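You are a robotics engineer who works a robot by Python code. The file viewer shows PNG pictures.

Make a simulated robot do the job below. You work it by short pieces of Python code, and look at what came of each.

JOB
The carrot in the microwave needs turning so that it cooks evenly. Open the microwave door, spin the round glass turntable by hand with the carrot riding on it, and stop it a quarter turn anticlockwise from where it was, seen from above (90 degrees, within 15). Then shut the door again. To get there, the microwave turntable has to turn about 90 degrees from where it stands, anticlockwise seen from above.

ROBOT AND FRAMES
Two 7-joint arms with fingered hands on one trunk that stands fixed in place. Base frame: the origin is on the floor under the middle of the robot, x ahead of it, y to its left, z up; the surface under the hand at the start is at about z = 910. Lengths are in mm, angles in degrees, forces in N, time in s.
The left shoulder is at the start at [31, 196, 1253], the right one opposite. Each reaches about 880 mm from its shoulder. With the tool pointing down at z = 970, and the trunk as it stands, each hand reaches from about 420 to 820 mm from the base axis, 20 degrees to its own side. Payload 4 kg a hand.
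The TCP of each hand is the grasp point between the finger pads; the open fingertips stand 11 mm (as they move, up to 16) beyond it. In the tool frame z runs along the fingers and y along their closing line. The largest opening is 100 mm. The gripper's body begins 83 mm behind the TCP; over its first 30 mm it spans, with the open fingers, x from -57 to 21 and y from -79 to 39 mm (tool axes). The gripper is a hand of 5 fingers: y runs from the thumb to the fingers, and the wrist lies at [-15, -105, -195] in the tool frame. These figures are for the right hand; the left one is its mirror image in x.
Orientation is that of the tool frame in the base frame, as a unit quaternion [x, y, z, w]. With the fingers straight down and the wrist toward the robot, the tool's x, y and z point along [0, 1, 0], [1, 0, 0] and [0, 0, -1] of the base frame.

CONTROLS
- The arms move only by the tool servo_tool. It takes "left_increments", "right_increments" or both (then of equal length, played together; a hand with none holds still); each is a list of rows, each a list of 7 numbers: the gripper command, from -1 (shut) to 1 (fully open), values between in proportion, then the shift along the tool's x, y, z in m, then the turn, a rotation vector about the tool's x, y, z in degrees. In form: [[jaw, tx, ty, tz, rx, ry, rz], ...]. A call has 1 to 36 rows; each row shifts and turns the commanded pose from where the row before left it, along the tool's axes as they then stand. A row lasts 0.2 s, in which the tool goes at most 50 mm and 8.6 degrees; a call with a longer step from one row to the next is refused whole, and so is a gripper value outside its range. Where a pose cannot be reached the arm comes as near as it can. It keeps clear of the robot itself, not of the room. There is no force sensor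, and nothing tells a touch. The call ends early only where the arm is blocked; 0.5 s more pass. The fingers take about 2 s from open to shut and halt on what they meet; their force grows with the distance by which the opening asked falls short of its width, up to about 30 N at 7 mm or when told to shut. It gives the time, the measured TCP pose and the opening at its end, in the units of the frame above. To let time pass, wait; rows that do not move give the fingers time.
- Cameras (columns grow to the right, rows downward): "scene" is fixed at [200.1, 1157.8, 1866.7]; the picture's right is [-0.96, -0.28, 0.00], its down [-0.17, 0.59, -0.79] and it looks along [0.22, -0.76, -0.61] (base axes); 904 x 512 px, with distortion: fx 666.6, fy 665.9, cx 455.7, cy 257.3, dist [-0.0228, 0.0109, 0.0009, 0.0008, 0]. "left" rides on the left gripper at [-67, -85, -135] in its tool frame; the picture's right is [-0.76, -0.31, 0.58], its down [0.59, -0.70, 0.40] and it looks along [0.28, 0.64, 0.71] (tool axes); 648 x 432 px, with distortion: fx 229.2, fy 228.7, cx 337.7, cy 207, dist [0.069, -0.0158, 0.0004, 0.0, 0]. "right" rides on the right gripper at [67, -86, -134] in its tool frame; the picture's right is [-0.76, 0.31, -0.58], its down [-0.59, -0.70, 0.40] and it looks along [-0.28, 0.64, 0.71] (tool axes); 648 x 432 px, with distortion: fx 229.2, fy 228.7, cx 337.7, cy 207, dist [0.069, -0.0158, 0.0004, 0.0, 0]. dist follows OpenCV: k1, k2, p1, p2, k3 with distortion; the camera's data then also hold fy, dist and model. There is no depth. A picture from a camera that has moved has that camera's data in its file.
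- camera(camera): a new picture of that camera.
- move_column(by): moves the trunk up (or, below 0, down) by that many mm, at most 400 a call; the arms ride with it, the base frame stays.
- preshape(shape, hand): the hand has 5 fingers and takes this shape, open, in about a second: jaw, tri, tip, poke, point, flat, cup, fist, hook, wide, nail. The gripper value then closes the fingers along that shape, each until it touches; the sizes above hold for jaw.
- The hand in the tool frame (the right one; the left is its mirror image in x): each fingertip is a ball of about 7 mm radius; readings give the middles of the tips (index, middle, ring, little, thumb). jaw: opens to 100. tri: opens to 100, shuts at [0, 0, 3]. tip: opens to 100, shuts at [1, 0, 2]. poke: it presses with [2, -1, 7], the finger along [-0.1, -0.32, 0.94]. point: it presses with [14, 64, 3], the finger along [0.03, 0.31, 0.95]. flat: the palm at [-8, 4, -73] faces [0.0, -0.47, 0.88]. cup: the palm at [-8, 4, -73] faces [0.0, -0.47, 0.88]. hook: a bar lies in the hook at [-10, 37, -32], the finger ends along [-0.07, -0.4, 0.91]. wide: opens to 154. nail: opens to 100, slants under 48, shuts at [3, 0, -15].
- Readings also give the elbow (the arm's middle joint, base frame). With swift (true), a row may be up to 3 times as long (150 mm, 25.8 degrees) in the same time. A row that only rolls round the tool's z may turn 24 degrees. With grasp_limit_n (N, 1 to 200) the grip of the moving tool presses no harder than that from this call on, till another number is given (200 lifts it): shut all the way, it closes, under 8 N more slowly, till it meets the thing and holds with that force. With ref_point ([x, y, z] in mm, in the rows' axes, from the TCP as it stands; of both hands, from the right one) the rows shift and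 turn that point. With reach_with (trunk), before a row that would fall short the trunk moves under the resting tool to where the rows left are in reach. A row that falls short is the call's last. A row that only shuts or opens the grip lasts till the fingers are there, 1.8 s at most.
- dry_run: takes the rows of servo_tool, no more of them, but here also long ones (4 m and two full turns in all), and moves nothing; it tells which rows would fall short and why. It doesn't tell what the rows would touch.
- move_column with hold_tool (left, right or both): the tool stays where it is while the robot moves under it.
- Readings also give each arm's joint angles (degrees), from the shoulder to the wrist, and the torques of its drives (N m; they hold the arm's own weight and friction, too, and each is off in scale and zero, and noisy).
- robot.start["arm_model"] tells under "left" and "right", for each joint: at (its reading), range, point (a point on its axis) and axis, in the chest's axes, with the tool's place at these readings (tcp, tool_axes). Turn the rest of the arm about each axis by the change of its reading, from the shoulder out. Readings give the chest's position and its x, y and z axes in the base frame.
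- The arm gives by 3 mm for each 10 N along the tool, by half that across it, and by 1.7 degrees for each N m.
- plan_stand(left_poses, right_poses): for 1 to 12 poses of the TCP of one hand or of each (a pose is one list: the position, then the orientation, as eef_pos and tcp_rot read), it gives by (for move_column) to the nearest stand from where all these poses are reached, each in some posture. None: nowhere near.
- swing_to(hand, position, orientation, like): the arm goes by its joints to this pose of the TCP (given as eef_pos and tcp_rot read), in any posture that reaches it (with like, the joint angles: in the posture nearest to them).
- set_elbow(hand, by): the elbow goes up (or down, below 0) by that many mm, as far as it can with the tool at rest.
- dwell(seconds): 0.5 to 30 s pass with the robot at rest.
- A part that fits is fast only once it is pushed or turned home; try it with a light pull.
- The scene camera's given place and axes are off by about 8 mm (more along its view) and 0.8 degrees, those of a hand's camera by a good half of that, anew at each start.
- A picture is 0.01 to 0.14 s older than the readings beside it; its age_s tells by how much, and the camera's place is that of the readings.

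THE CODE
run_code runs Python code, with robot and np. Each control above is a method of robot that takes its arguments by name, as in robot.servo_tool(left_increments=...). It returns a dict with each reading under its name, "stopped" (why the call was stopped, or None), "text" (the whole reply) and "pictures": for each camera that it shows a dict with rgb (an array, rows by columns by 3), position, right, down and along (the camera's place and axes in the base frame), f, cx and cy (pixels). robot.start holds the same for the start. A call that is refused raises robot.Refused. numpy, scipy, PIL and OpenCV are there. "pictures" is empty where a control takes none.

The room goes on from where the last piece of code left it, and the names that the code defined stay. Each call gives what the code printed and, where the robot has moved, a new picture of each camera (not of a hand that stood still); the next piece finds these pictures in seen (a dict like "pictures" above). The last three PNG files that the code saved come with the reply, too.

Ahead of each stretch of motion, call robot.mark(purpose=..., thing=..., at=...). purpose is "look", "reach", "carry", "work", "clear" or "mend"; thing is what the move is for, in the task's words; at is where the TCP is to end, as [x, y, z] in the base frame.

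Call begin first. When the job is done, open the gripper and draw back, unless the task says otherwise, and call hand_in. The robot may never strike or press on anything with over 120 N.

Request:
begin()

```text
The code runs in /workdir/runs/start0.
time_s: 0.0
left_eef_pos: [421.1, 460.8, 1271.9]
left_tcp_rot: [0.708, 0.707, 0.0, -0.001]
left_width: 99.8
left_shape: jaw
left_fingertips: [[-5.9, 55.6, 0.6], [11.7, 57.9, 3.4], [27.8, 57.8, 0.1], [42.8, 52.5, -21.4], [-0.1, -57.9, 3.7]]
left_joint angles: [58.1, 80.5, -11.5, 104.3, 83.1, -99.6, 16.2]
left_joint torques: [10.63, 6.83, 9.63, 0.23, -0.17, 0.73, 0.09]
left_elbow: [97.2, 532.5, 1241.2]
right_eef_pos: [449.0, 55.4, 1267.9]
right_tcp_rot: [0.707, 0.707, 0.0, 0.0]
right_width: 99.8
right_shape: jaw
right_fingertips: [[5.7, 55.2, 0.0], [-11.1, 57.1, 4.0], [-28.0, 57.4, 0.2], [-43.4, 53.0, -21.2], [-0.4, -57.2, 2.6]]
right_joint angles: [101.8, 12.7, -63.2, 106.6, 67.9, -115.2, 82.6]
right_joint torques: [17.02, 1.06, 9.31, -0.31, -0.55, -0.02, -0.01]
right_elbow: [362.1, -249.0, 1322.2]
trunk travel left (down, up): [-450.0, 297.0]
chest position: [11.2, -0.2, 1254.0]
chest axes: [[0.9993, 0.0, -0.0366], [0.0, 1.0, -0.0002], [0.0366, 0.0002, 0.9993]]
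at 0 s; pictures: scene, right, left
```

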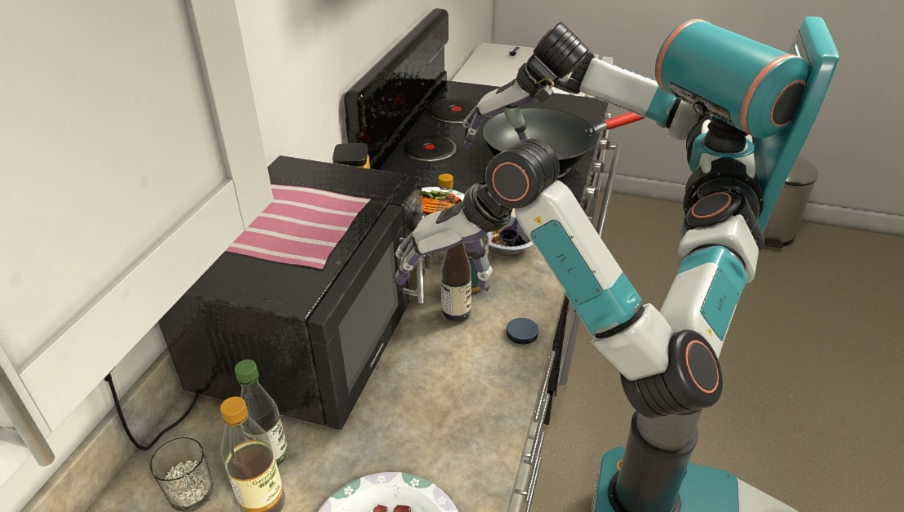

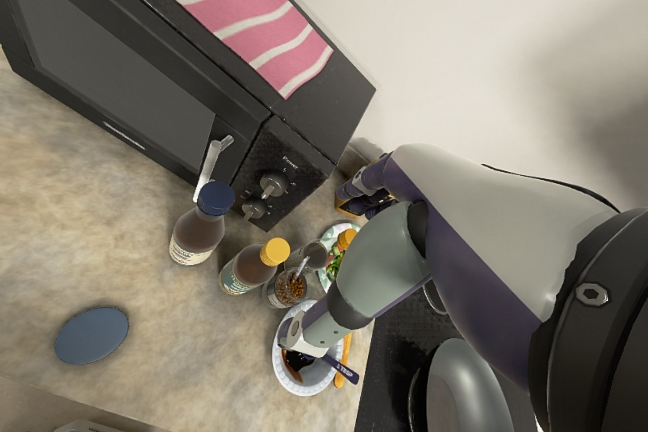

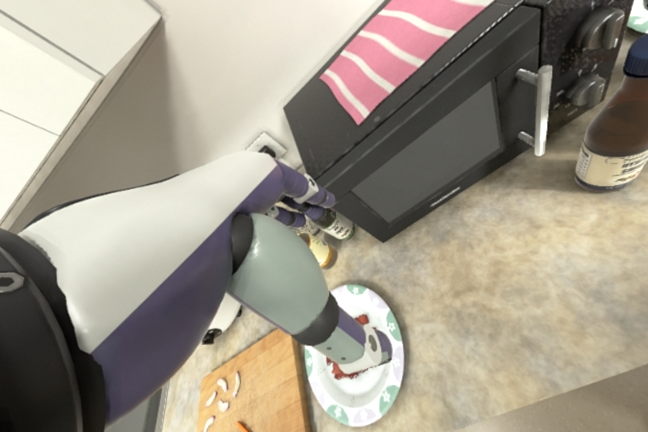

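```python
import numpy as np, cv2, json
from PIL import Image
st=robot.start
print(st.keys())
for k,v in st['pictures'].items():
    print(k,{a:(b if a!='rgb' else b.shape) for a,b in v.items()})
    Image.fromarray(v['rgb']).resize((v['rgb'].shape[1]*2,v['rgb'].shape[0]*2),Image.LANCZOS).save(f'{k}0.png')
print(st['arm_model'])
print(st['text'])
import os; print(os.getcwd(), os.listdir('.'))
```

```text
dict_keys(['stopped', 'text', 'time_s', 'left_eef_pos', 'left_tcp_rot', 'left_width', 'left_shape', 'left_fingertips', 'left_joint angles', 'left_joint torques', 'left_elbow', 'right_eef_pos', 'right_tcp_rot', 'right_width', 'right_shape', 'right_fingertips', 'right_joint angles', 'right_joint torques', 'right_elbow', 'trunk travel left (down, up)', 'chest position', 'chest axes', 'pictures', 'arm_model'])
scene {'position': array([ 200.1, 1157.8, 1866.7]), 'right': array([-0.9598, -0.2807,  0.    ]), 'down': array([-0.1723,  0.5892, -0.7894]), 'along': array([ 0.2216, -0.7577, -0.6139]), 'f': 666.6, 'cx': 455.7, 'cy': 257.3, 'fy': 665.9, 'dist': array([-0.0228,  0.0109,  0.0009,  0.0008,  0.    ]), 'model': 'radial', 'age_s': 0.045, 'rgb': (512, 904, 3)}
right {'position': array([ 363.2,  121.7, 1398.4]), 'right': array([ 0.3056, -0.7578,  0.5765]), 'down': array([-0.7046, -0.5873, -0.3984]), 'along': array([ 0.6404, -0.2844, -0.7133]), 'f': 229.2, 'cx': 337.7, 'cy': 207.0, 'fy': 228.7, 'dist': array([ 0.069 , -0.0158,  0.0004,  0.    ,  0.    ]), 'model': 'radial', 'age_s': 0.035, 'rgb': (432, 648, 3)}
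left {'position': array([ 337.9,  392.1, 1407.1]), 'right': array([-0.3076, -0.7579, -0.5753]), 'down': array([-0.7021,  0.5889, -0.4004]), 'along': array([ 0.6422,  0.2808, -0.7133]), 'f': 229.2, 'cx': 337.7, 'cy': 207.0, 'fy': 228.7, 'dist': array([ 0.069 , -0.0158,  0.0004,  0.    ,  0.    ]), 'model': 'radial', 'age_s': 0.047, 'rgb': (432, 648, 3)}
{'left': {'at': [58.08, 80.52, -11.5, 104.27, 83.12, -99.64, 16.19], 'range': [[-66.0, 170.0], [-23.0, 147.0], [-147.0, 147.0], [2.0, 144.0], [-164.0, 164.0], [-115.0, 115.0], [-172.0, 172.0]], 'point': [[19.5, 125.0, 0.3], [19.5, 196.0, 0.3], [33.9, 297.5, -8.6], [88.3, 533.5, -7.3], [161.4, 534.4, 69.3], [296.9, 475.2, 225.9], [331.6, 475.2, 183.2]], 'axis': [[0.0, -1.0, -0.0002], [0.5284, -0.0001, 0.849], [-0.1398, -0.9864, 0.0868], [0.7153, -0.1612, -0.68], [-0.6291, 0.275, -0.727], [-0.2164, -0.9603, -0.1761], [-0.6307, -0.0002, 0.776]], 'slides': [False, False, False, False, False, False, False], 'tcp': [409.2, 460.2, 34.9], 'tool_axes': [[0.0, 1.0, 0.0003], [0.9993, 0.0, 0.0367], [0.0367, 0.0003, -0.9993]]}, 'right': {'at': [101.78, 12.66, -63.23, 106.56, 67.89, -115.17, 82.56], 'range': [[-66.0, 170.0], [-23.0, 147.0], [-147.0, 147.0], [2.0, 144.0], [-164.0, 164.0], [-115.0, 115.0], [-172.0, 172.0]], 'point': [[19.5, -125.4, 0.3], [19.5, -196.4, 0.2], [117.9, -219.0, 20.8], [350.3, -245.2, 83.3], [361.1, -153.0, 134.3], [323.0, 40.3, 221.4], [357.7, 40.3, 178.7]], 'axis': [[0.0, -1.0, -0.0002], [0.2045, 0.0002, -0.9789], [0.9551, -0.2193, 0.1995], [-0.2792, -0.4397, 0.8537], [-0.1769, 0.8974, 0.4043], [0.7693, -0.1301, 0.6255], [0.6309, 0.0001, -0.7759]], 'slides': [False, False, False, False, False, False, False], 'tcp': [435.3, 55.3, 30.5], 'tool_axes': [[0.0005, 1.0, 0.0005], [0.9993, -0.0005, 0.0369], [0.0369,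 0.0005, -0.9993]]}}
time_s: 0.0
left_eef_pos: [421.1, 460.8, 1271.9]
left_tcp_rot: [0.708, 0.707, 0.0, -0.001]
left_width: 99.8
left_shape: jaw
left_fingertips: [[-5.9, 55.6, 0.6], [11.7, 57.9, 3.4], [27.8, 57.8, 0.1], [42.8, 52.5, -21.4], [-0.1, -57.9, 3.7]]
left_joint angles: [58.1, 80.5, -11.5, 104.3, 83.1, -99.6, 16.2]
left_joint torques: [10.63, 6.83, 9.63, 0.23, -0.17, 0.73, 0.09]
left_elbow: [97.2, 532.5, 1241.2]
right_eef_pos: [449.0, 55.4, 1267.9]
right_tcp_rot: [0.707, 0.707, 0.0, 0.0]
right_width: 99.8
right_shape: jaw
right_fingertips: [[5.7, 55.2, 0.0], [-11.1, 57.1, 4.0], [-28.0, 57.4, 0.2], [-43.4, 53.0, -21.2], [-0.4, -57.2, 2.6]]
right_joint angles: [101.8, 12.7, -63.2, 106.6, 67.9, -115.2, 82.6]
right_joint torques: [17.02, 1.06, 9.31, -0.31, -0.55, -0.02, -0.01]
right_elbow: [362.1, -249.0, 1322.2]
trunk travel left (down, up): [-450.0, 297.0]
chest position: [11.2, -0.2, 1254.0]
chest axes: [[0.9993, 0.0, -0.0366], [0.0, 1.0, -0.0002], [0.0366, 0.0002, 0.9993]]
/workdir/runs/start0 ['now.json', '.link', 'left0.png', '.new', '.mark', '.shown', 'right0.png', 'scene0.png', 'printed.txt', 'pics']
at 0 s; pictures: scene0.png, right0.png, left0.png
```

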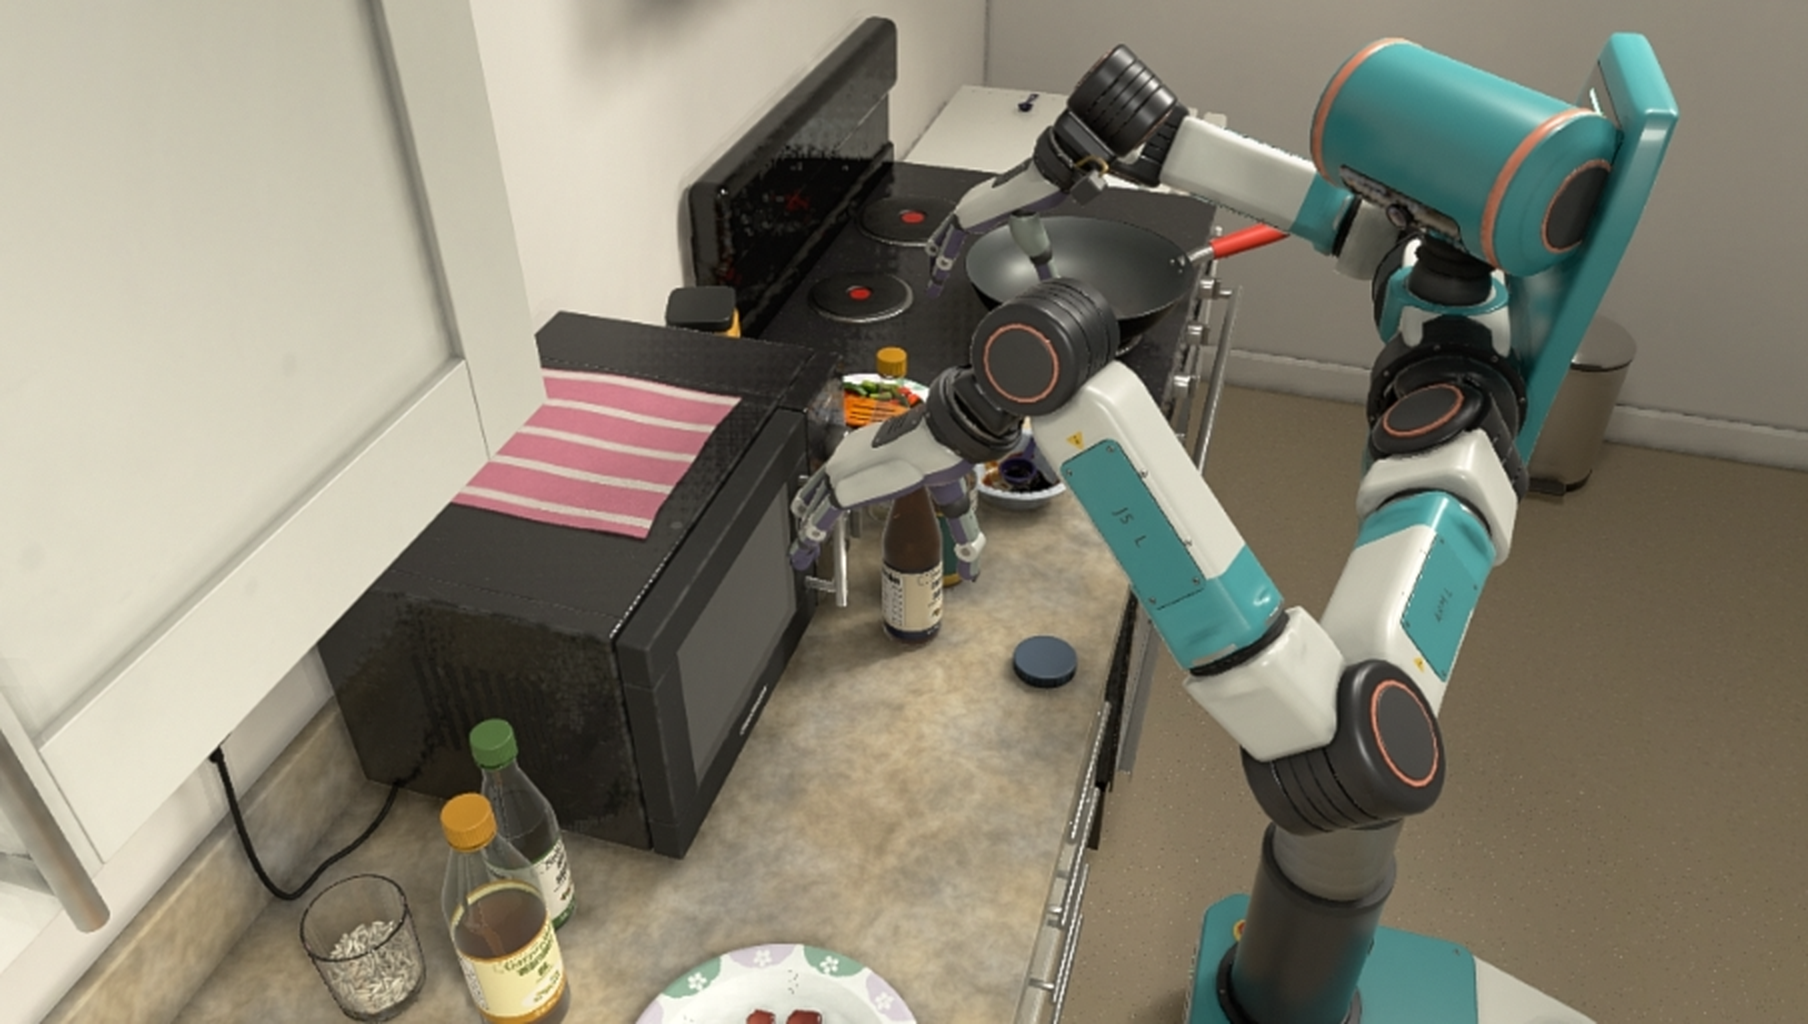

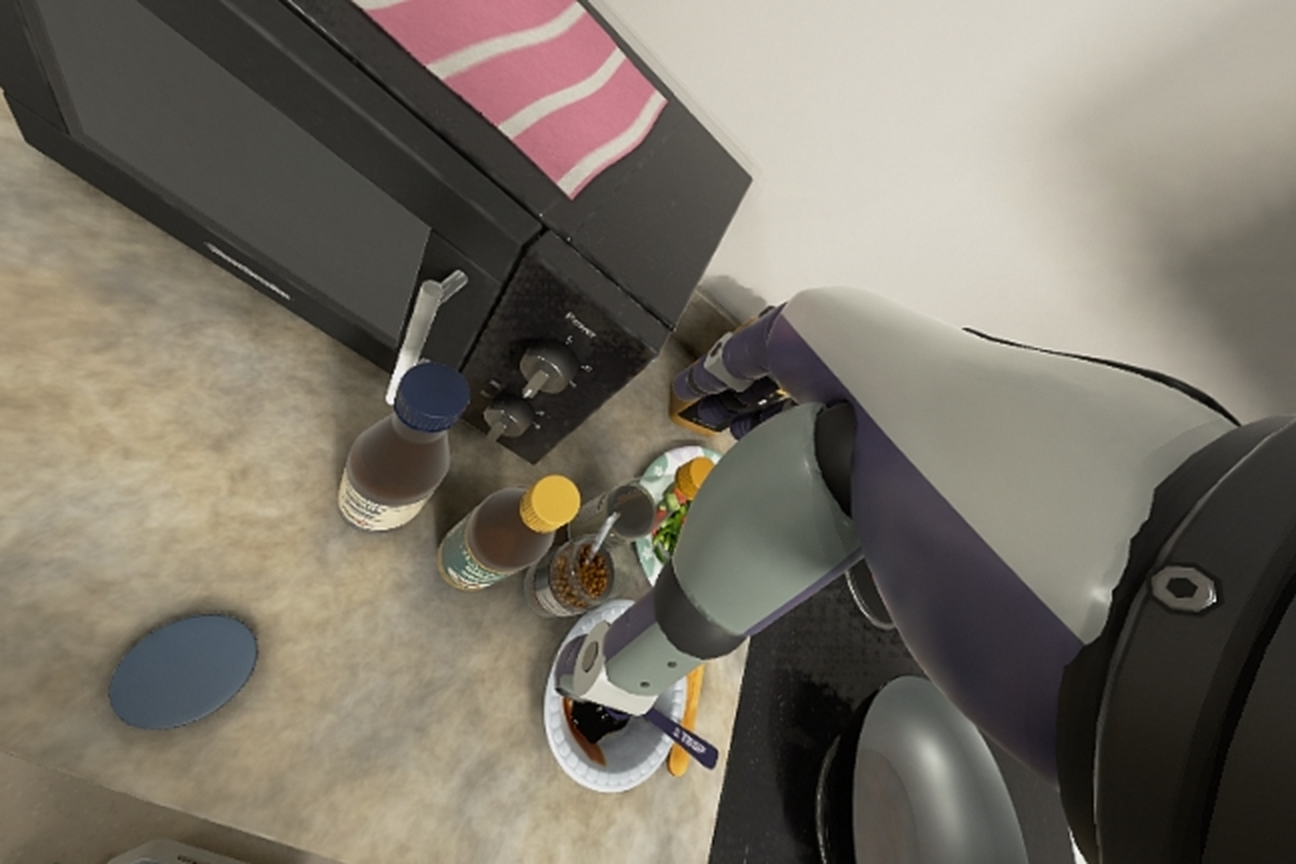

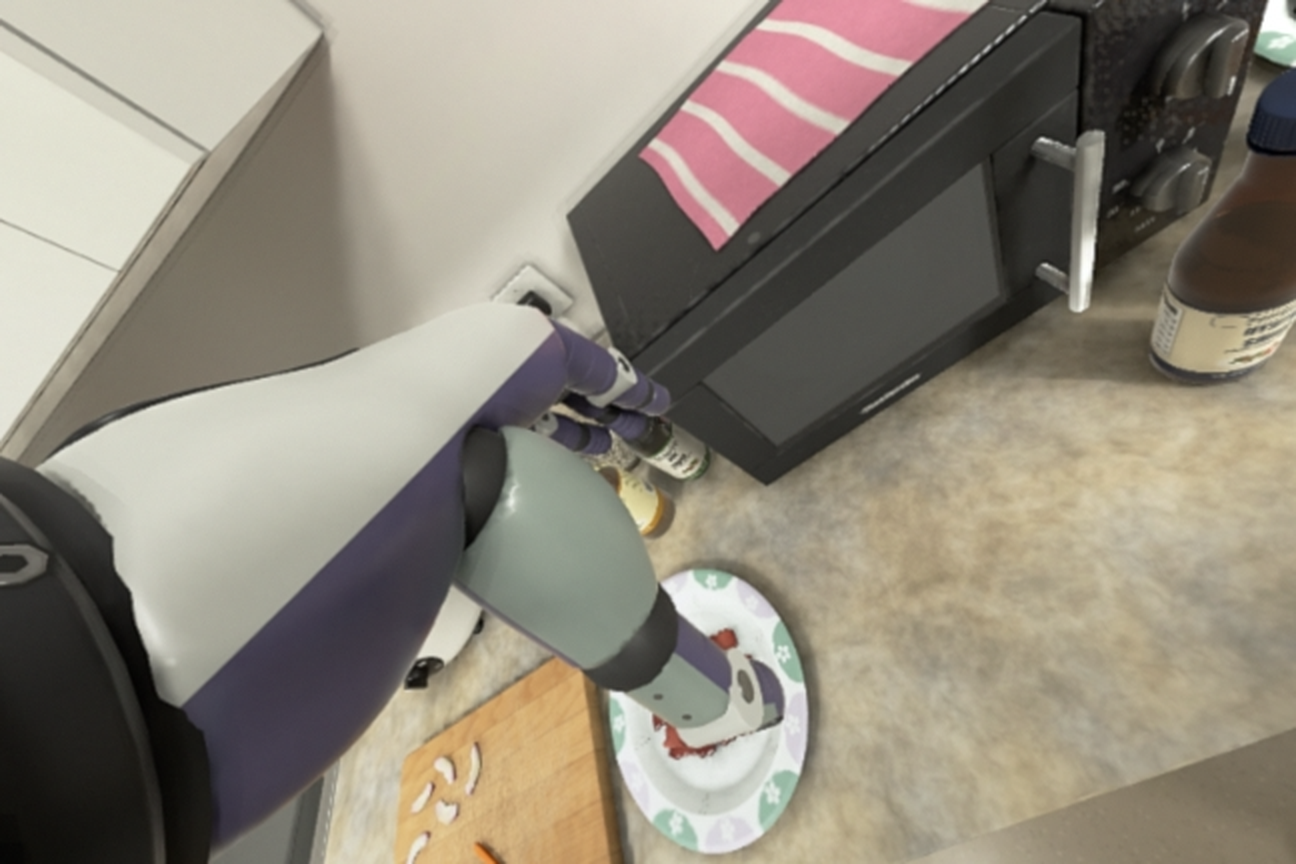

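```python
from scipy.spatial.transform import Rotation as Rot
from scipy.optimize import least_squares
np.set_printoptions(precision=1,suppress=True)
P0=st['pictures']
def Kof(c): return np.array([[c['f'],0,c['cx']],[0,c['fy'],c['cy']],[0,0,1.]])
def Rof(c): return np.array([c['right'],c['down'],c['along']])
def ray(c,u,v):
    p=cv2.undistortPointsIter(np.array([[[u,v]]],float),Kof(c),np.array(c['dist'],float),None,None,(3,100,1e-9))[0,0]
    d=Rof(c).T@np.array([p[0],p[1],1.]); return np.array(c['position'],float),d/np.linalg.norm(d)
def proj(c,X):
    X=np.atleast_2d(np.array(X,float)); Y=(X-c['position'])@Rof(c).T
    return cv2.projectPoints(Y,np.zeros(3),np.zeros(3),Kof(c),np.array(c['dist'],float))[0][:,0]
def onz(c,u,v,z):
    o,d=ray(c,u,v); return o+d*(z-o[2])/d[2]
def onplane(c,u,v,p,n):
    o,d=ray(c,u,v); n=np.array(n,float); return o+d*((np.array(p)-o)@n)/(d@n)
def tri(*obs):
    A=np.zeros((3,3));b=np.zeros(3);R=[]
    for c,u,v in obs:
        o,d=ray(c,u,v);M=np.eye(3)-np.outer(d,d);A+=M;b+=M@o;R.append((o,M))
    X=np.linalg.solve(A,b); return X,[round(float(np.linalg.norm(M@(X-o))),1) for o,M in R]
def zoom(c,box,s,name,gamma=1.0,grid=10,pts=None):
    x0,y0,x1,y1=box
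    im=c['rgb'][y0:y1,x0:x1].astype(float)/255
    im=(im**gamma*255).astype(np.uint8)
    im=cv2.resize(im,None,fx=s,fy=s,interpolation=cv2.INTER_CUBIC).copy()
    if grid:
        for x in range((x0//grid+1)*grid,x1,grid):
            X=int((x-x0+.5)*s); cv2.line(im,(X,0),(X,8),(255,255,0),1)
            if (x//grid)%2==0: cv2.putText(im,str(x),(X-12,20),0,0.4,(255,255,0),1)
        for y in range((y0//grid+1)*grid,y1,grid):
            Y=int((y-y0+.5)*s); cv2.line(im,(0,Y),(8,Y),(255,255,0),1)
            if (y//grid)%2==0: cv2.putText(im,str(y),(10,Y+4),0,0.4,(255,255,0),1)
    if pts is not None:
        for u,v in pts:
            if abs(u)<5000 and abs(v)<5000: cv2.circle(im,(int((u-x0+.5)*s),int((v-y0+.5)*s)),2,(255,0,0),-1)
    Image.fromarray(im).save(name)
zoom(P0['scene'],(280,150,560,450),4,'a.png',0.6)
zoom(P0['right'],(140,80,360,320),5,'b.png',0.6)
zoom(P0['left'],(420,0,648,220),5,'c.png',0.6)
```

```text
at 0 s; pictures: a.png, b.png, c.png
```

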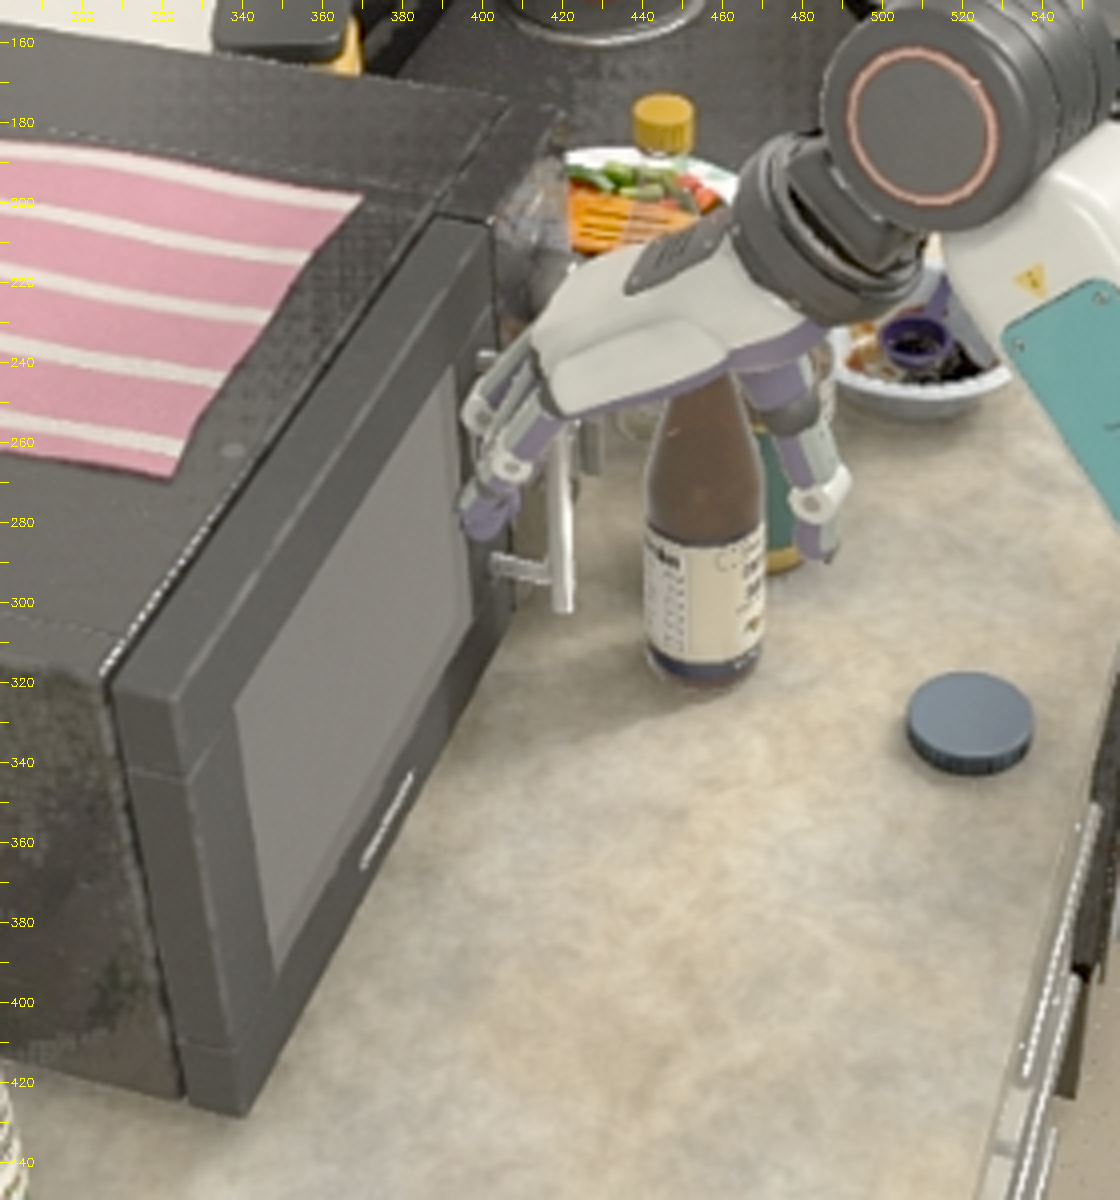

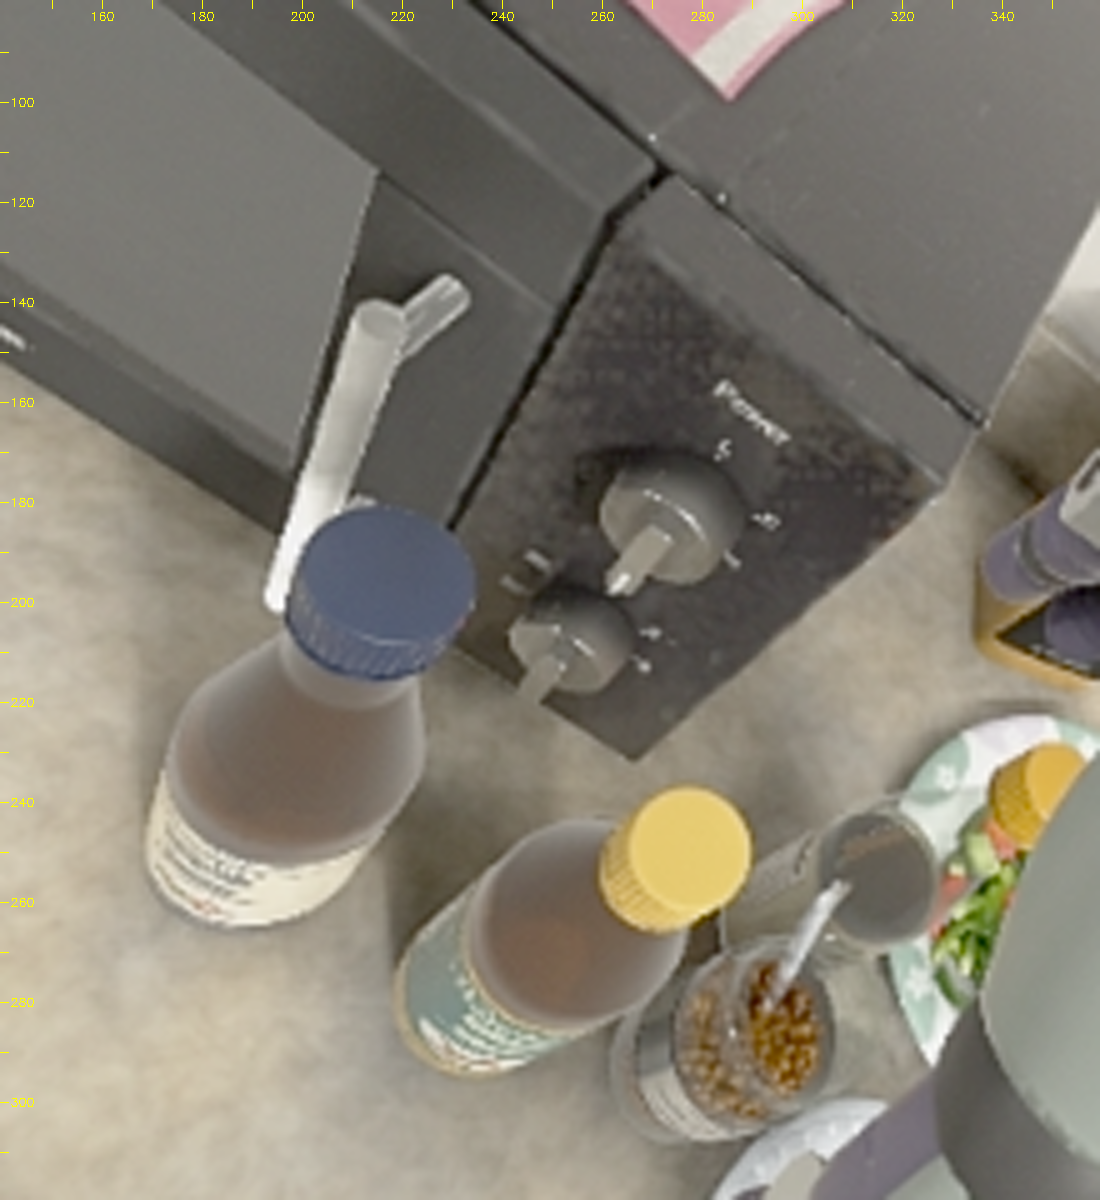

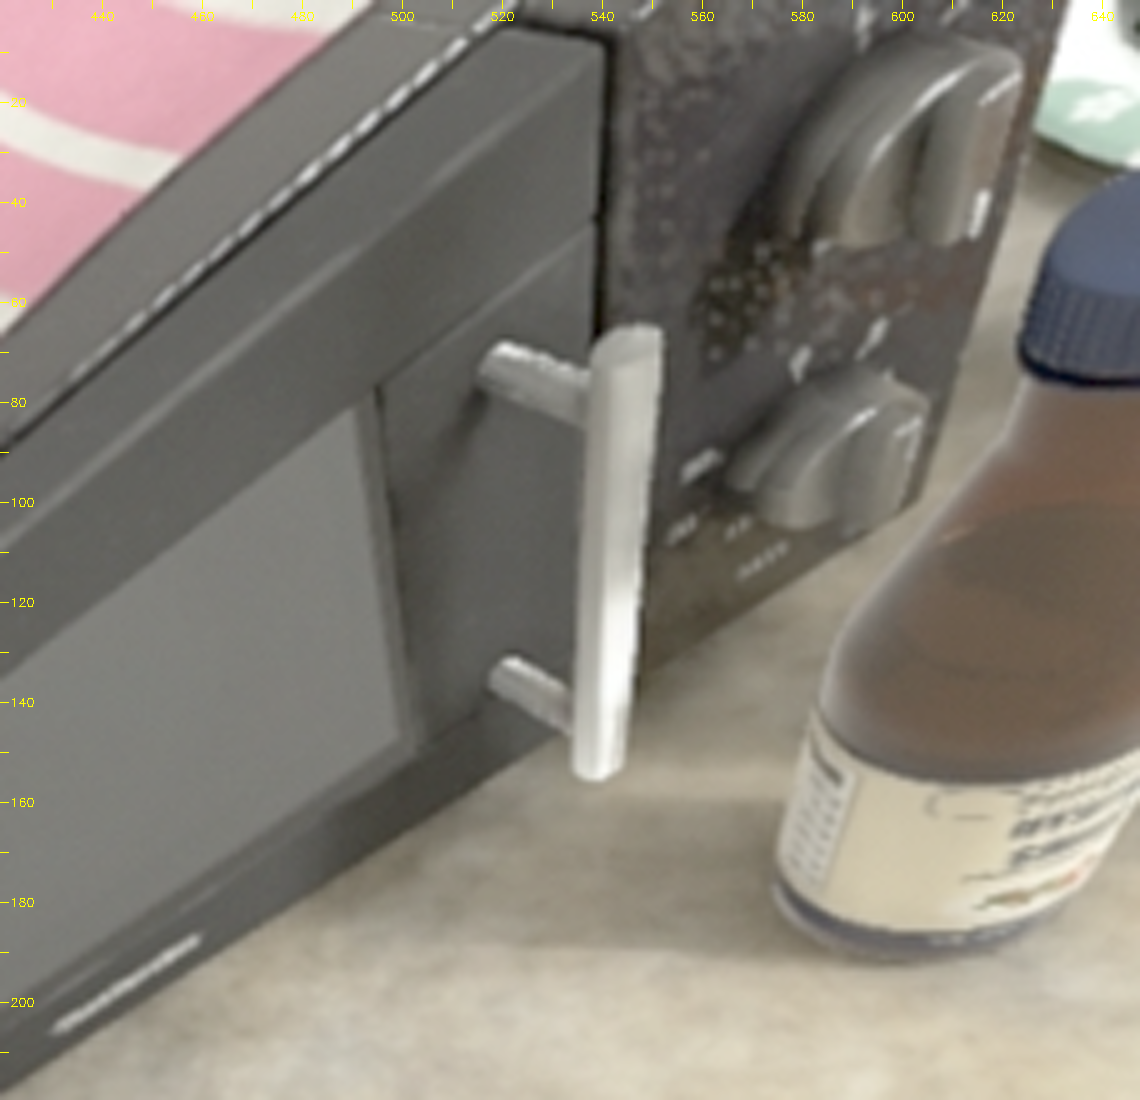

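```python
S,Rr,L=P0['scene'],P0['right'],P0['left']
def z2(box,s,x,y): return (box[0]+x/s-.5, box[1]+y/s-.5)
bs=(280,150);br=(140,80);bl=(420,0)
s_=lambda x,y:(S,)+z2(bs,4,x,y)
r_=lambda x,y:(Rr,)+z2(br,5,x,y)
l_=lambda x,y:(L,)+z2(bl,5,x,y)
s2=lambda x,y:(S,x/2-.5,y/2-.5); r2=lambda x,y:(Rr,x/2-.5,y/2-.5); l2=lambda x,y:(L,x/2-.5,y/2-.5)
pts={
'handle top':[r_(380,318),l_(632,343)],
'handle bottom':[s_(563,607),r_(280,600),l_(597,766)],
'upper post base':[r_(452,290),l_(493,362)],
'lower post base':[s_(494,563),l_(503,675)],
'door top front R':[s_(483,228),r_(603,215),l_(600,48)],
'door top back R':[s_(436,219),r_(655,165),l_(515,30)],
'door bottom front L':[s_(243,1117),l2(767,485),r2(25,141)],
'door top front L':[s_(174,700),],
'window TR':[r_(378,175),l_(381,387)],
'towel front R':[s_(363,196),r_(730,101)],
'towel front L':[s_(172,479),l2(718,250)],
'panel bottom R':[r_(634,762),l_(918,505)],
'mw top back R':[s2(561,311),r2(751,179)],
'mw top back L':[l2(567,216)],
'blue cap':[r_(386,575)],
}
for k,o in pts.items():
    if len(o)>1: print(k,*tri(*o))
print('lid',onz(S,522,329,922),onz(Rr,91,335,922))
print('blue bottle base', onz(S,456,309,910), onz(L,604,175,910))
print('plate', onz(L,354,355,925))
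print('edge', onz(S,530,500,910),onz(S,555,330,910),onz(Rr,0,376,910),onz(Rr,160,431,910),onz(L,500,428,910),onz(L,647,364,910))
zoom(P0['scene'],(130,280,400,512),4,'a.png',0.6)
zoom(P0['right'],(0,0,220,200),5,'b.png',0.6)
zoom(P0['left'],(260,80,460,280),5,'c.png',0.6)
```

```text
handle top [ 552.3  198.4 1141.5] [1.7, 1.7]
handle bottom [556.6 199.7 964.6] [3.6, 4.1, 4.2]
upper post base [ 590.2  198.9 1121.4] [1.1, 1.1]
lower post base [596.2 192.1 975.1] [1.5, 1.5]
door top front R [ 596.1  174.2 1173.3] [4.4, 1.9, 4.4]
door top back R [ 620.   174.2 1174.5] [4.8, 3.4, 4.3]
door bottom front L [597.9 514.4 924.4] [1.6, 2.4, 3.3]
window TR [ 591.9  225.2 1138.4] [1.2, 1.2]
towel front R [ 659.1  174.3 1177.8] [2.9, 2.9]
towel front L [ 655.   394.  1175.8] [3.1, 3.1]
panel bottom R [592.2  65.4 934.2] [3.8, 3.8]
mw top back R [ 907.6   66.7 1176.9] [3.4, 3.4]
lid [345.5 181.6 922. ] [350.7 176.7 922. ]
blue bottle base [494.5 148.8 910. ] [491.3 150.4 910. ]
plate [423.2 679.6 925. ]
edge [254.8 549.2 910. ] [281.8 153.1 910. ] [291.2 218.1 910. ] [288.5  32.9 910. ] [269.6 498.  910. ] [281.6 305.4 910. ]
at 0 s; pictures: a.png, b.png, c.png
```

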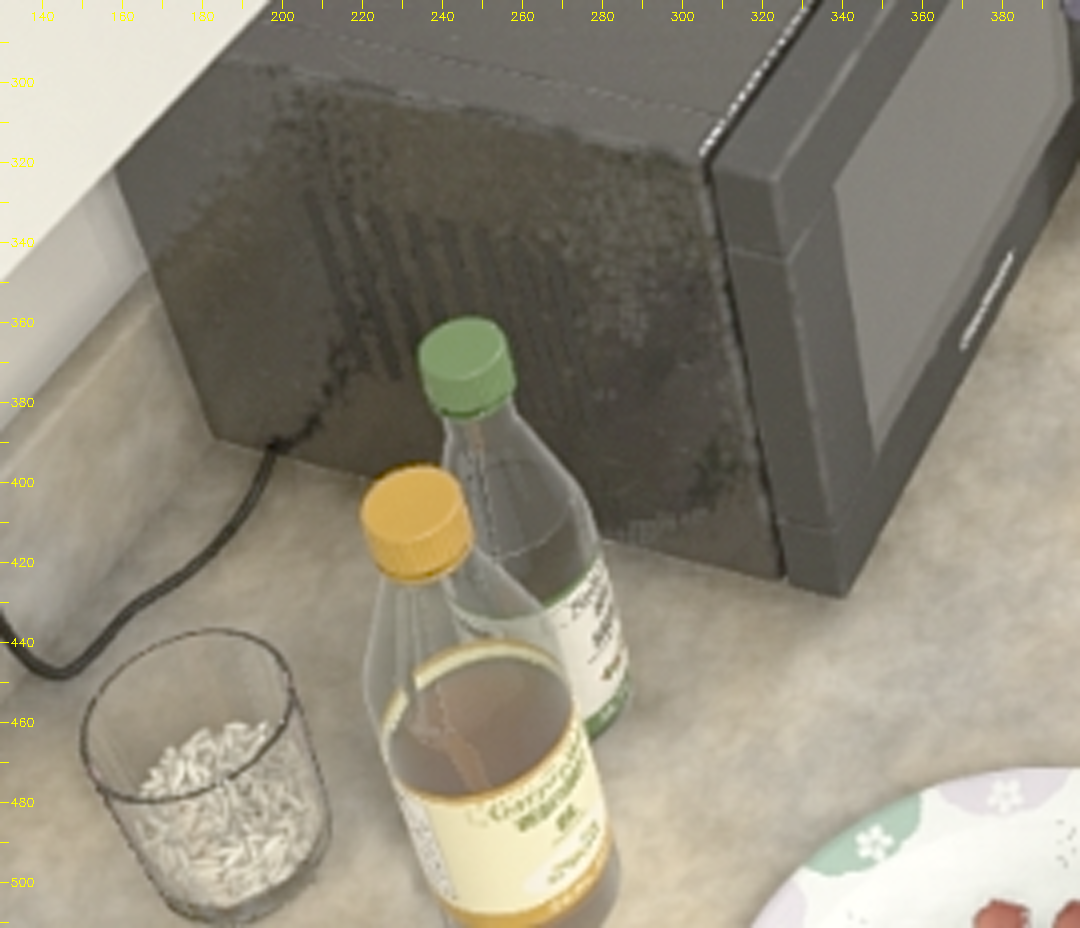

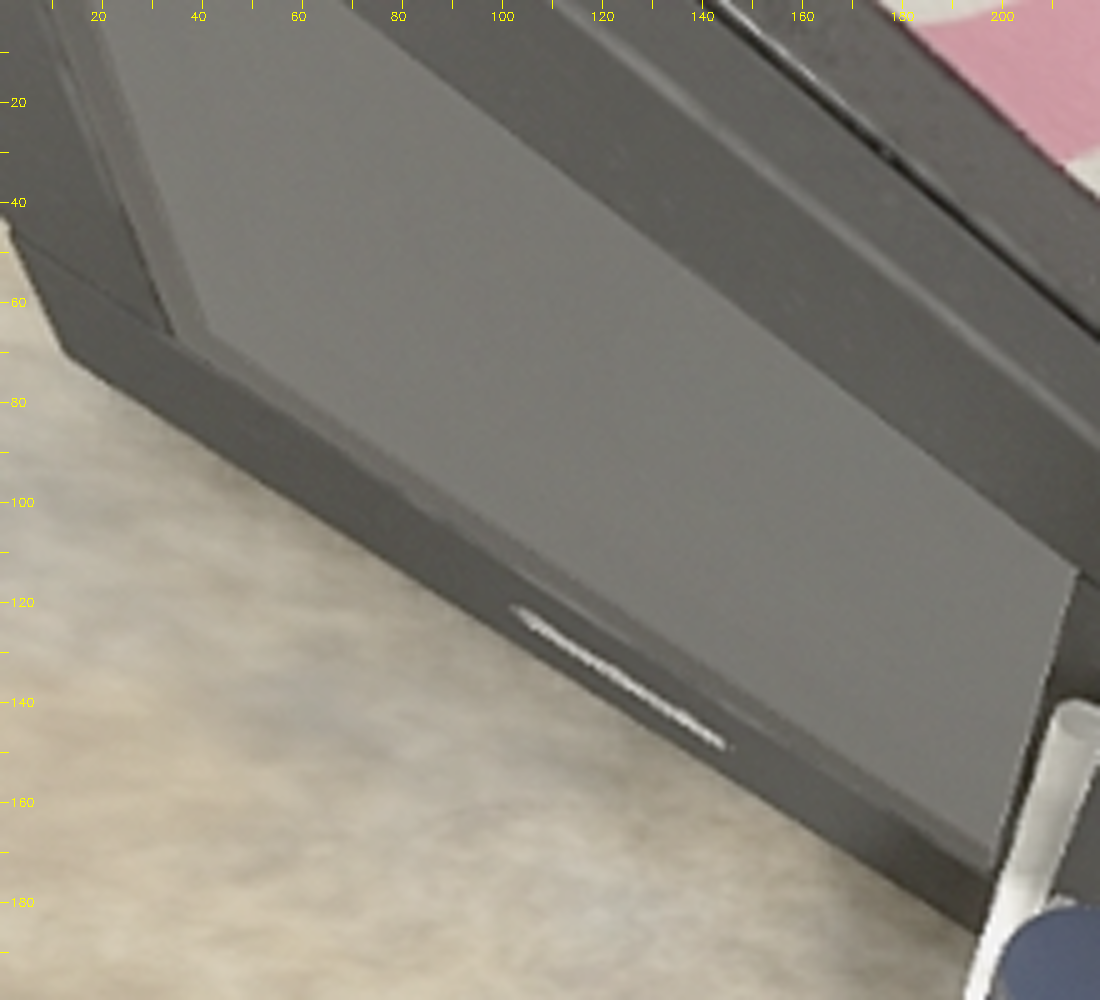

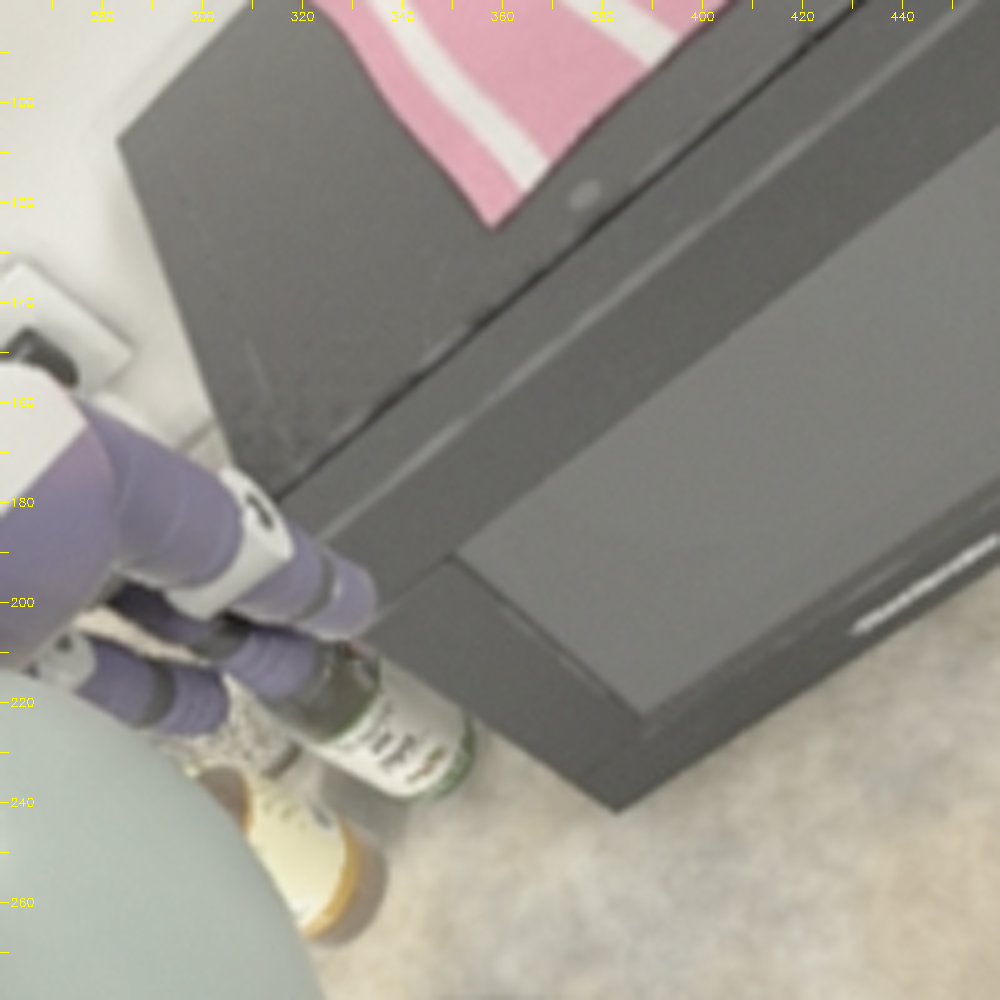

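```python
sb=lambda x,y:(S,)+z2((130,280),4,x,y)
rb=lambda x,y:(Rr,)+z2((0,0),5,x,y)
lb=lambda x,y:(L,)+z2((260,80),5,x,y)
names=['x0','y0','yaw','W','T','zb','zt','hb','hy','hz0','hz1','pz0','pz1','D','Wm','wy0','wy1','wz0','wz1','tx1','ty1','tx2','ty2','tz']
x0=[596,514,0,340,25,924,1174,42,316,965,1141,975,1121,312,448,50,290,960,1138,63,340,59,120,1177]
def mw(p,a,b,z):  # a: depth behind the door front, b: to the right of the left edge
    c,s=np.cos(np.radians(p['yaw'])),np.sin(np.radians(p['yaw']))
    return np.array([p['x0']+a*c+b*s,p['y0']+a*s-b*c,z])
feat=[
(lambda p:mw(p,-p['hb'],p['hy'],p['hz1']),[r_(380,318),l_(632,343)]),
(lambda p:mw(p,-p['hb'],p['hy'],p['hz0']),[s_(563,607),r_(282,598),l_(597,764)]),
(lambda p:mw(p,0,p['hy'],p['pz1']),[r_(452,290),l_(493,362)]),
(lambda p:mw(p,0,p['hy'],p['pz0']),[s_(494,563),l_(503,675)]),
(lambda p:mw(p,0,p['W'],p['zt']),[s_(483,228),r_(603,213),l_(602,46)]),
(lambda p:mw(p,p['T'],p['W'],p['zt']),[s_(436,219),r_(655,165),l_(512,28)]),
(lambda p:mw(p,0,0,p['zb']),[sb(846,597),lb(617,812),rb(66,353)]),
(lambda p:mw(p,p['T'],0,p['zb']),[sb(789,586)]),
(lambda p:mw(p,0,0,p['zt']),[sb(779,181)]),
(lambda p:mw(p,p['T'],0,p['zt']),[sb(714,168)]),
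(lambda p:mw(p,0,p['wy1'],p['wz1']),[rb(1078,571),l_(381,387)]),
(lambda p:mw(p,0,p['wy0'],p['wz1']),[sb(833,187),lb(447,556)]),
(lambda p:mw(p,0,p['wy0'],p['wz0']),[rb(174,338),lb(642,727)]),
(lambda p:mw(p,p['tx1'],p['ty1'],p['tz']),[s_(363,196),r_(730,101)]),
(lambda p:mw(p,p['tx2'],p['ty2'],p['tz']),[s_(172,479),lb(493,231)]),
(lambda p:mw(p,p['D'],p['Wm'],p['zt']+2),[s2(561,311),r2(751,179)]),
(lambda p:mw(p,p['D'],0,p['zt']+2),[lb(117,143)]),
(lambda p:mw(p,0,p['Wm'],p['zb']),[r_(634,762),l_(918,505)]),
]
def pert(c,d):
    c2=dict(c); Rm=Rot.from_rotvec(np.radians(d[3:])).as_matrix()@Rof(c)
    c2['position']=np.array(c['position'])+Rof(c).T@d[:3]; c2['right'],c2['down'],c2['along']=Rm; return c2
def res(x):
    p=dict(zip(names,x)); d=x[len(names):].reshape(3,6)
    cs={id(S):pert(S,d[0]),id(Rr):pert(Rr,d[1]),id(L):pert(L,d[2])}
    r=[]
    for f,obs in feat:
        X=f(p)
        for c,u,v in obs: r+=list((proj(cs[id(c)],X)[0]-[u,v])/0.6)
    r+=list(d[0]/[5,5,8,.5,.5,.5])+list(d[1]/[3,3,4,.3,.3,.3])+list(d[2]/[3,3,4,.3,.3,.3])
    return np.array(r)
sol=least_squares(res,np.r_[x0,np.zeros(18)],loss='soft_l1')
MW=dict(zip(names,sol.x)); dC=sol.x[len(names):].reshape(3,6)
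print({k:round(v,1) for k,v in MW.items()}); print(np.round(dC,2).tolist()); print(np.round(res(sol.x),1))
Sc,Rc,Lc=pert(S,dC[0]),pert(Rr,dC[1]),pert(L,dC[2])
print('handle',mw(MW,-MW['hb'],MW['hy'],1080))
for z in (1080,1100,1120,1140): print('blue cap',z,onz(Rc,*r_(386,575)[1:],z),'yellow',onz(Rc,*r_(690,848)[1:],z))
print('base',onz(Sc,*s_(704,648)[1:],912))
print('lid',onz(Sc,*s_(970,714)[1:],922),onz(Rc,91,335,922))
```

```text
{'x0': np.float64(595.3), 'y0': np.float64(512.4), 'yaw': np.float64(-0.2), 'W': np.float64(337.5), 'T': np.float64(25.8), 'zb': np.float64(930.1), 'zt': np.float64(1176.7), 'hb': np.float64(39.1), 'hy': np.float64(312.8), 'hz0': np.float64(970.1), 'hz1': np.float64(1137.7), 'pz0': np.float64(987.7), 'pz1': np.float64(1116.7), 'D': np.float64(312.6), 'Wm': np.float64(446.8), 'wy0': np.float64(41.8), 'wy1': np.float64(285.3), 'wz0': np.float64(975.7), 'wz1': np.float64(1136.0), 'tx1': np.float64(63.0), 'ty1': np.float64(339.4), 'tx2': np.float64(56.0), 'ty2': np.float64(115.7), 'tz': np.float64(1181.3)}
[[-1.11, -0.84, 2.22, -0.24, -0.06, 0.01], [1.36, 0.8, -2.33, 0.21, 0.22, 0.05], [-0.44, 1.1, 3.77, -0.09, 0.07, 0.24]]
[ 0.1 -0.1 -0.5  0.  -0.2 -0.6  0.5  0.9  0.9  0.3  1.4 -0.3 -0.1  0.4
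 -2.3  0.8 -0.9 -0.7  1.7 -0.5  0.1 -0.6  1.4  0.2 -0.1 -0.3 -0.4  0.3
 -0.6  0.3 -0.2  0.5 -0.2 -0.   0.   0.2  0.8 -0.7 -1.2  0.2 -0.1 -0.
 -0.2  0.1 -0.1 -0.3  0.5 -0.2 -0.   0.6 -0.2 -0.3  2.6  0.2  0.1 -0.
  0.1 -0.1  0.1  0.6 -0.  -0.4  0.2  0.4  0.   0.2 -0.3 -0.7 -1.2  0.1
  0.1 -0.5 -0.2 -0.2  0.3 -0.5 -0.1  0.   0.5  0.3 -0.6  0.7  0.7  0.2
 -0.1  0.4  0.9 -0.3  0.2  0.8]
handle [ 555.2  199.7 1080. ]
blue cap 1080 [ 527.6  166.5 1080. ] yellow [ 507.3   54.9 1080. ]
blue cap 1100 [ 517.2  163.6 1100. ] yellow [ 498.2   59.1 1100. ]
blue cap 1120 [ 506.9  160.8 1120. ] yellow [ 489.1   63.2 1120. ]
blue cap 1140 [ 496.5  157.9 1140. ] yellow [ 480.    67.3 1140. ]
base [495.3 148.9 912. ]
lid [348.1 169.2 922. ] [346.5 176.6 922. ]
at 0 s; pictures: none, as the robot has not moved
```

```python
def pose(r,h='left'): return np.array(r[h+'_eef_pos'],float),Rot.from_quat(r[h+'_tcp_rot']).as_matrix()
pL,RL=pose(st)
for n,o in {'thumb IP':[(Sc,)+s_(818,498)[1:],(Lc,)+l2(735,690)[1:]],'thumb MCP':[(Sc,)+s_(795,410)[1:],(Lc,)+l2(635,645)[1:]],'thumb base':[(Sc,)+s_(770,360)[1:],(Lc,)+l2(520,500)[1:]],'thumb tip':[(Sc,)+s_(820,545)[1:],(Lc,)+l2(765,695)[1:]]}.items():
    X,e=tri(*o); print(n,RL.T@(X-pL),e)
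def circ(c,z,r,n=40): 
    a=np.linspace(0,2*np.pi,n,endpoint=False); return np.c_[c[0]+r*np.cos(a),c[1]+r*np.sin(a),np.full(n,z)]
B=(494,155)
bp=np.vstack([circ(B,z,r) for z,r in [(912,33),(1010,33),(1050,32),(1090,21),(1120,18),(1143,18)]])
zoom(P0['right'],(140,140,300,300),6,'a.png',0.6,pts=proj(Rc,bp))
zoom(P0['left'],(500,0,648,220),5,'b.png',0.6,pts=proj(Lc,bp))
zoom(P0['scene'],(400,200,520,340),6,'c.png',0.6,pts=proj(Sc,bp))
AM=st['arm_model']
def fk(q,chest,h='left'):
    m=AM[h]; Rm=np.eye(3);t=np.zeros(3);P=[]
    for i in range(7):
        p=np.array(m['point'][i]);a=np.array(m['axis'][i]);a=a/np.linalg.norm(a)
        P.append(Rm@p+t)
        Ri=Rot.from_rotvec(a*np.radians(q[i]-m['at'][i])).as_matrix()
        t=Rm@(p-Ri@p)+t; Rm=Rm@Ri
    cp,cR=chest
    return cp+cR@(Rm@np.array(m['tcp'])+t), cR@Rm@np.array(m['tool_axes']).T, np.array([cp+cR@p for p in P])
def chest_of(r): return np.array(r['chest position'],float),np.array(r['chest axes'],float).T
ch0=chest_of(st)
p,Rm,P=fk(st['left_joint angles'],ch0); print(p,Rm,P,sep='\n'); print('wrist',Rm.T@(P[5]-p),Rm.T@(P[6]-p))
```

```text
thumb IP [ -4.1 -57.6 -12. ] [1.0, 1.0]
thumb MCP [ -4.1 -48.7 -48.1] [1.1, 1.1]
thumb base [ -5.5 -31.8 -73. ] [8.7, 8.7]
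thumb tip [ -2.5 -58.8   7.4] [0.6, 0.6]
[ 421.6  459.8 1274. ]
[[ 0.  1.  0.]
 [ 1. -0.  0.]
 [ 0.  0. -1.]]
[[  30.7  124.8 1253.6]
 [  30.7  195.8 1253.5]
 [  44.8  297.3 1244.1]
 [  99.3  533.3 1243.3]
 [ 175.1  534.1 1317.2]
 [ 316.1  474.8 1468.8]
 [ 349.3  474.8 1424.9]]
wrist [  15.1 -105.2 -195. ] [  15.   -72.1 -151. ]
at 0 s; pictures: a.png, b.png, c.png
```

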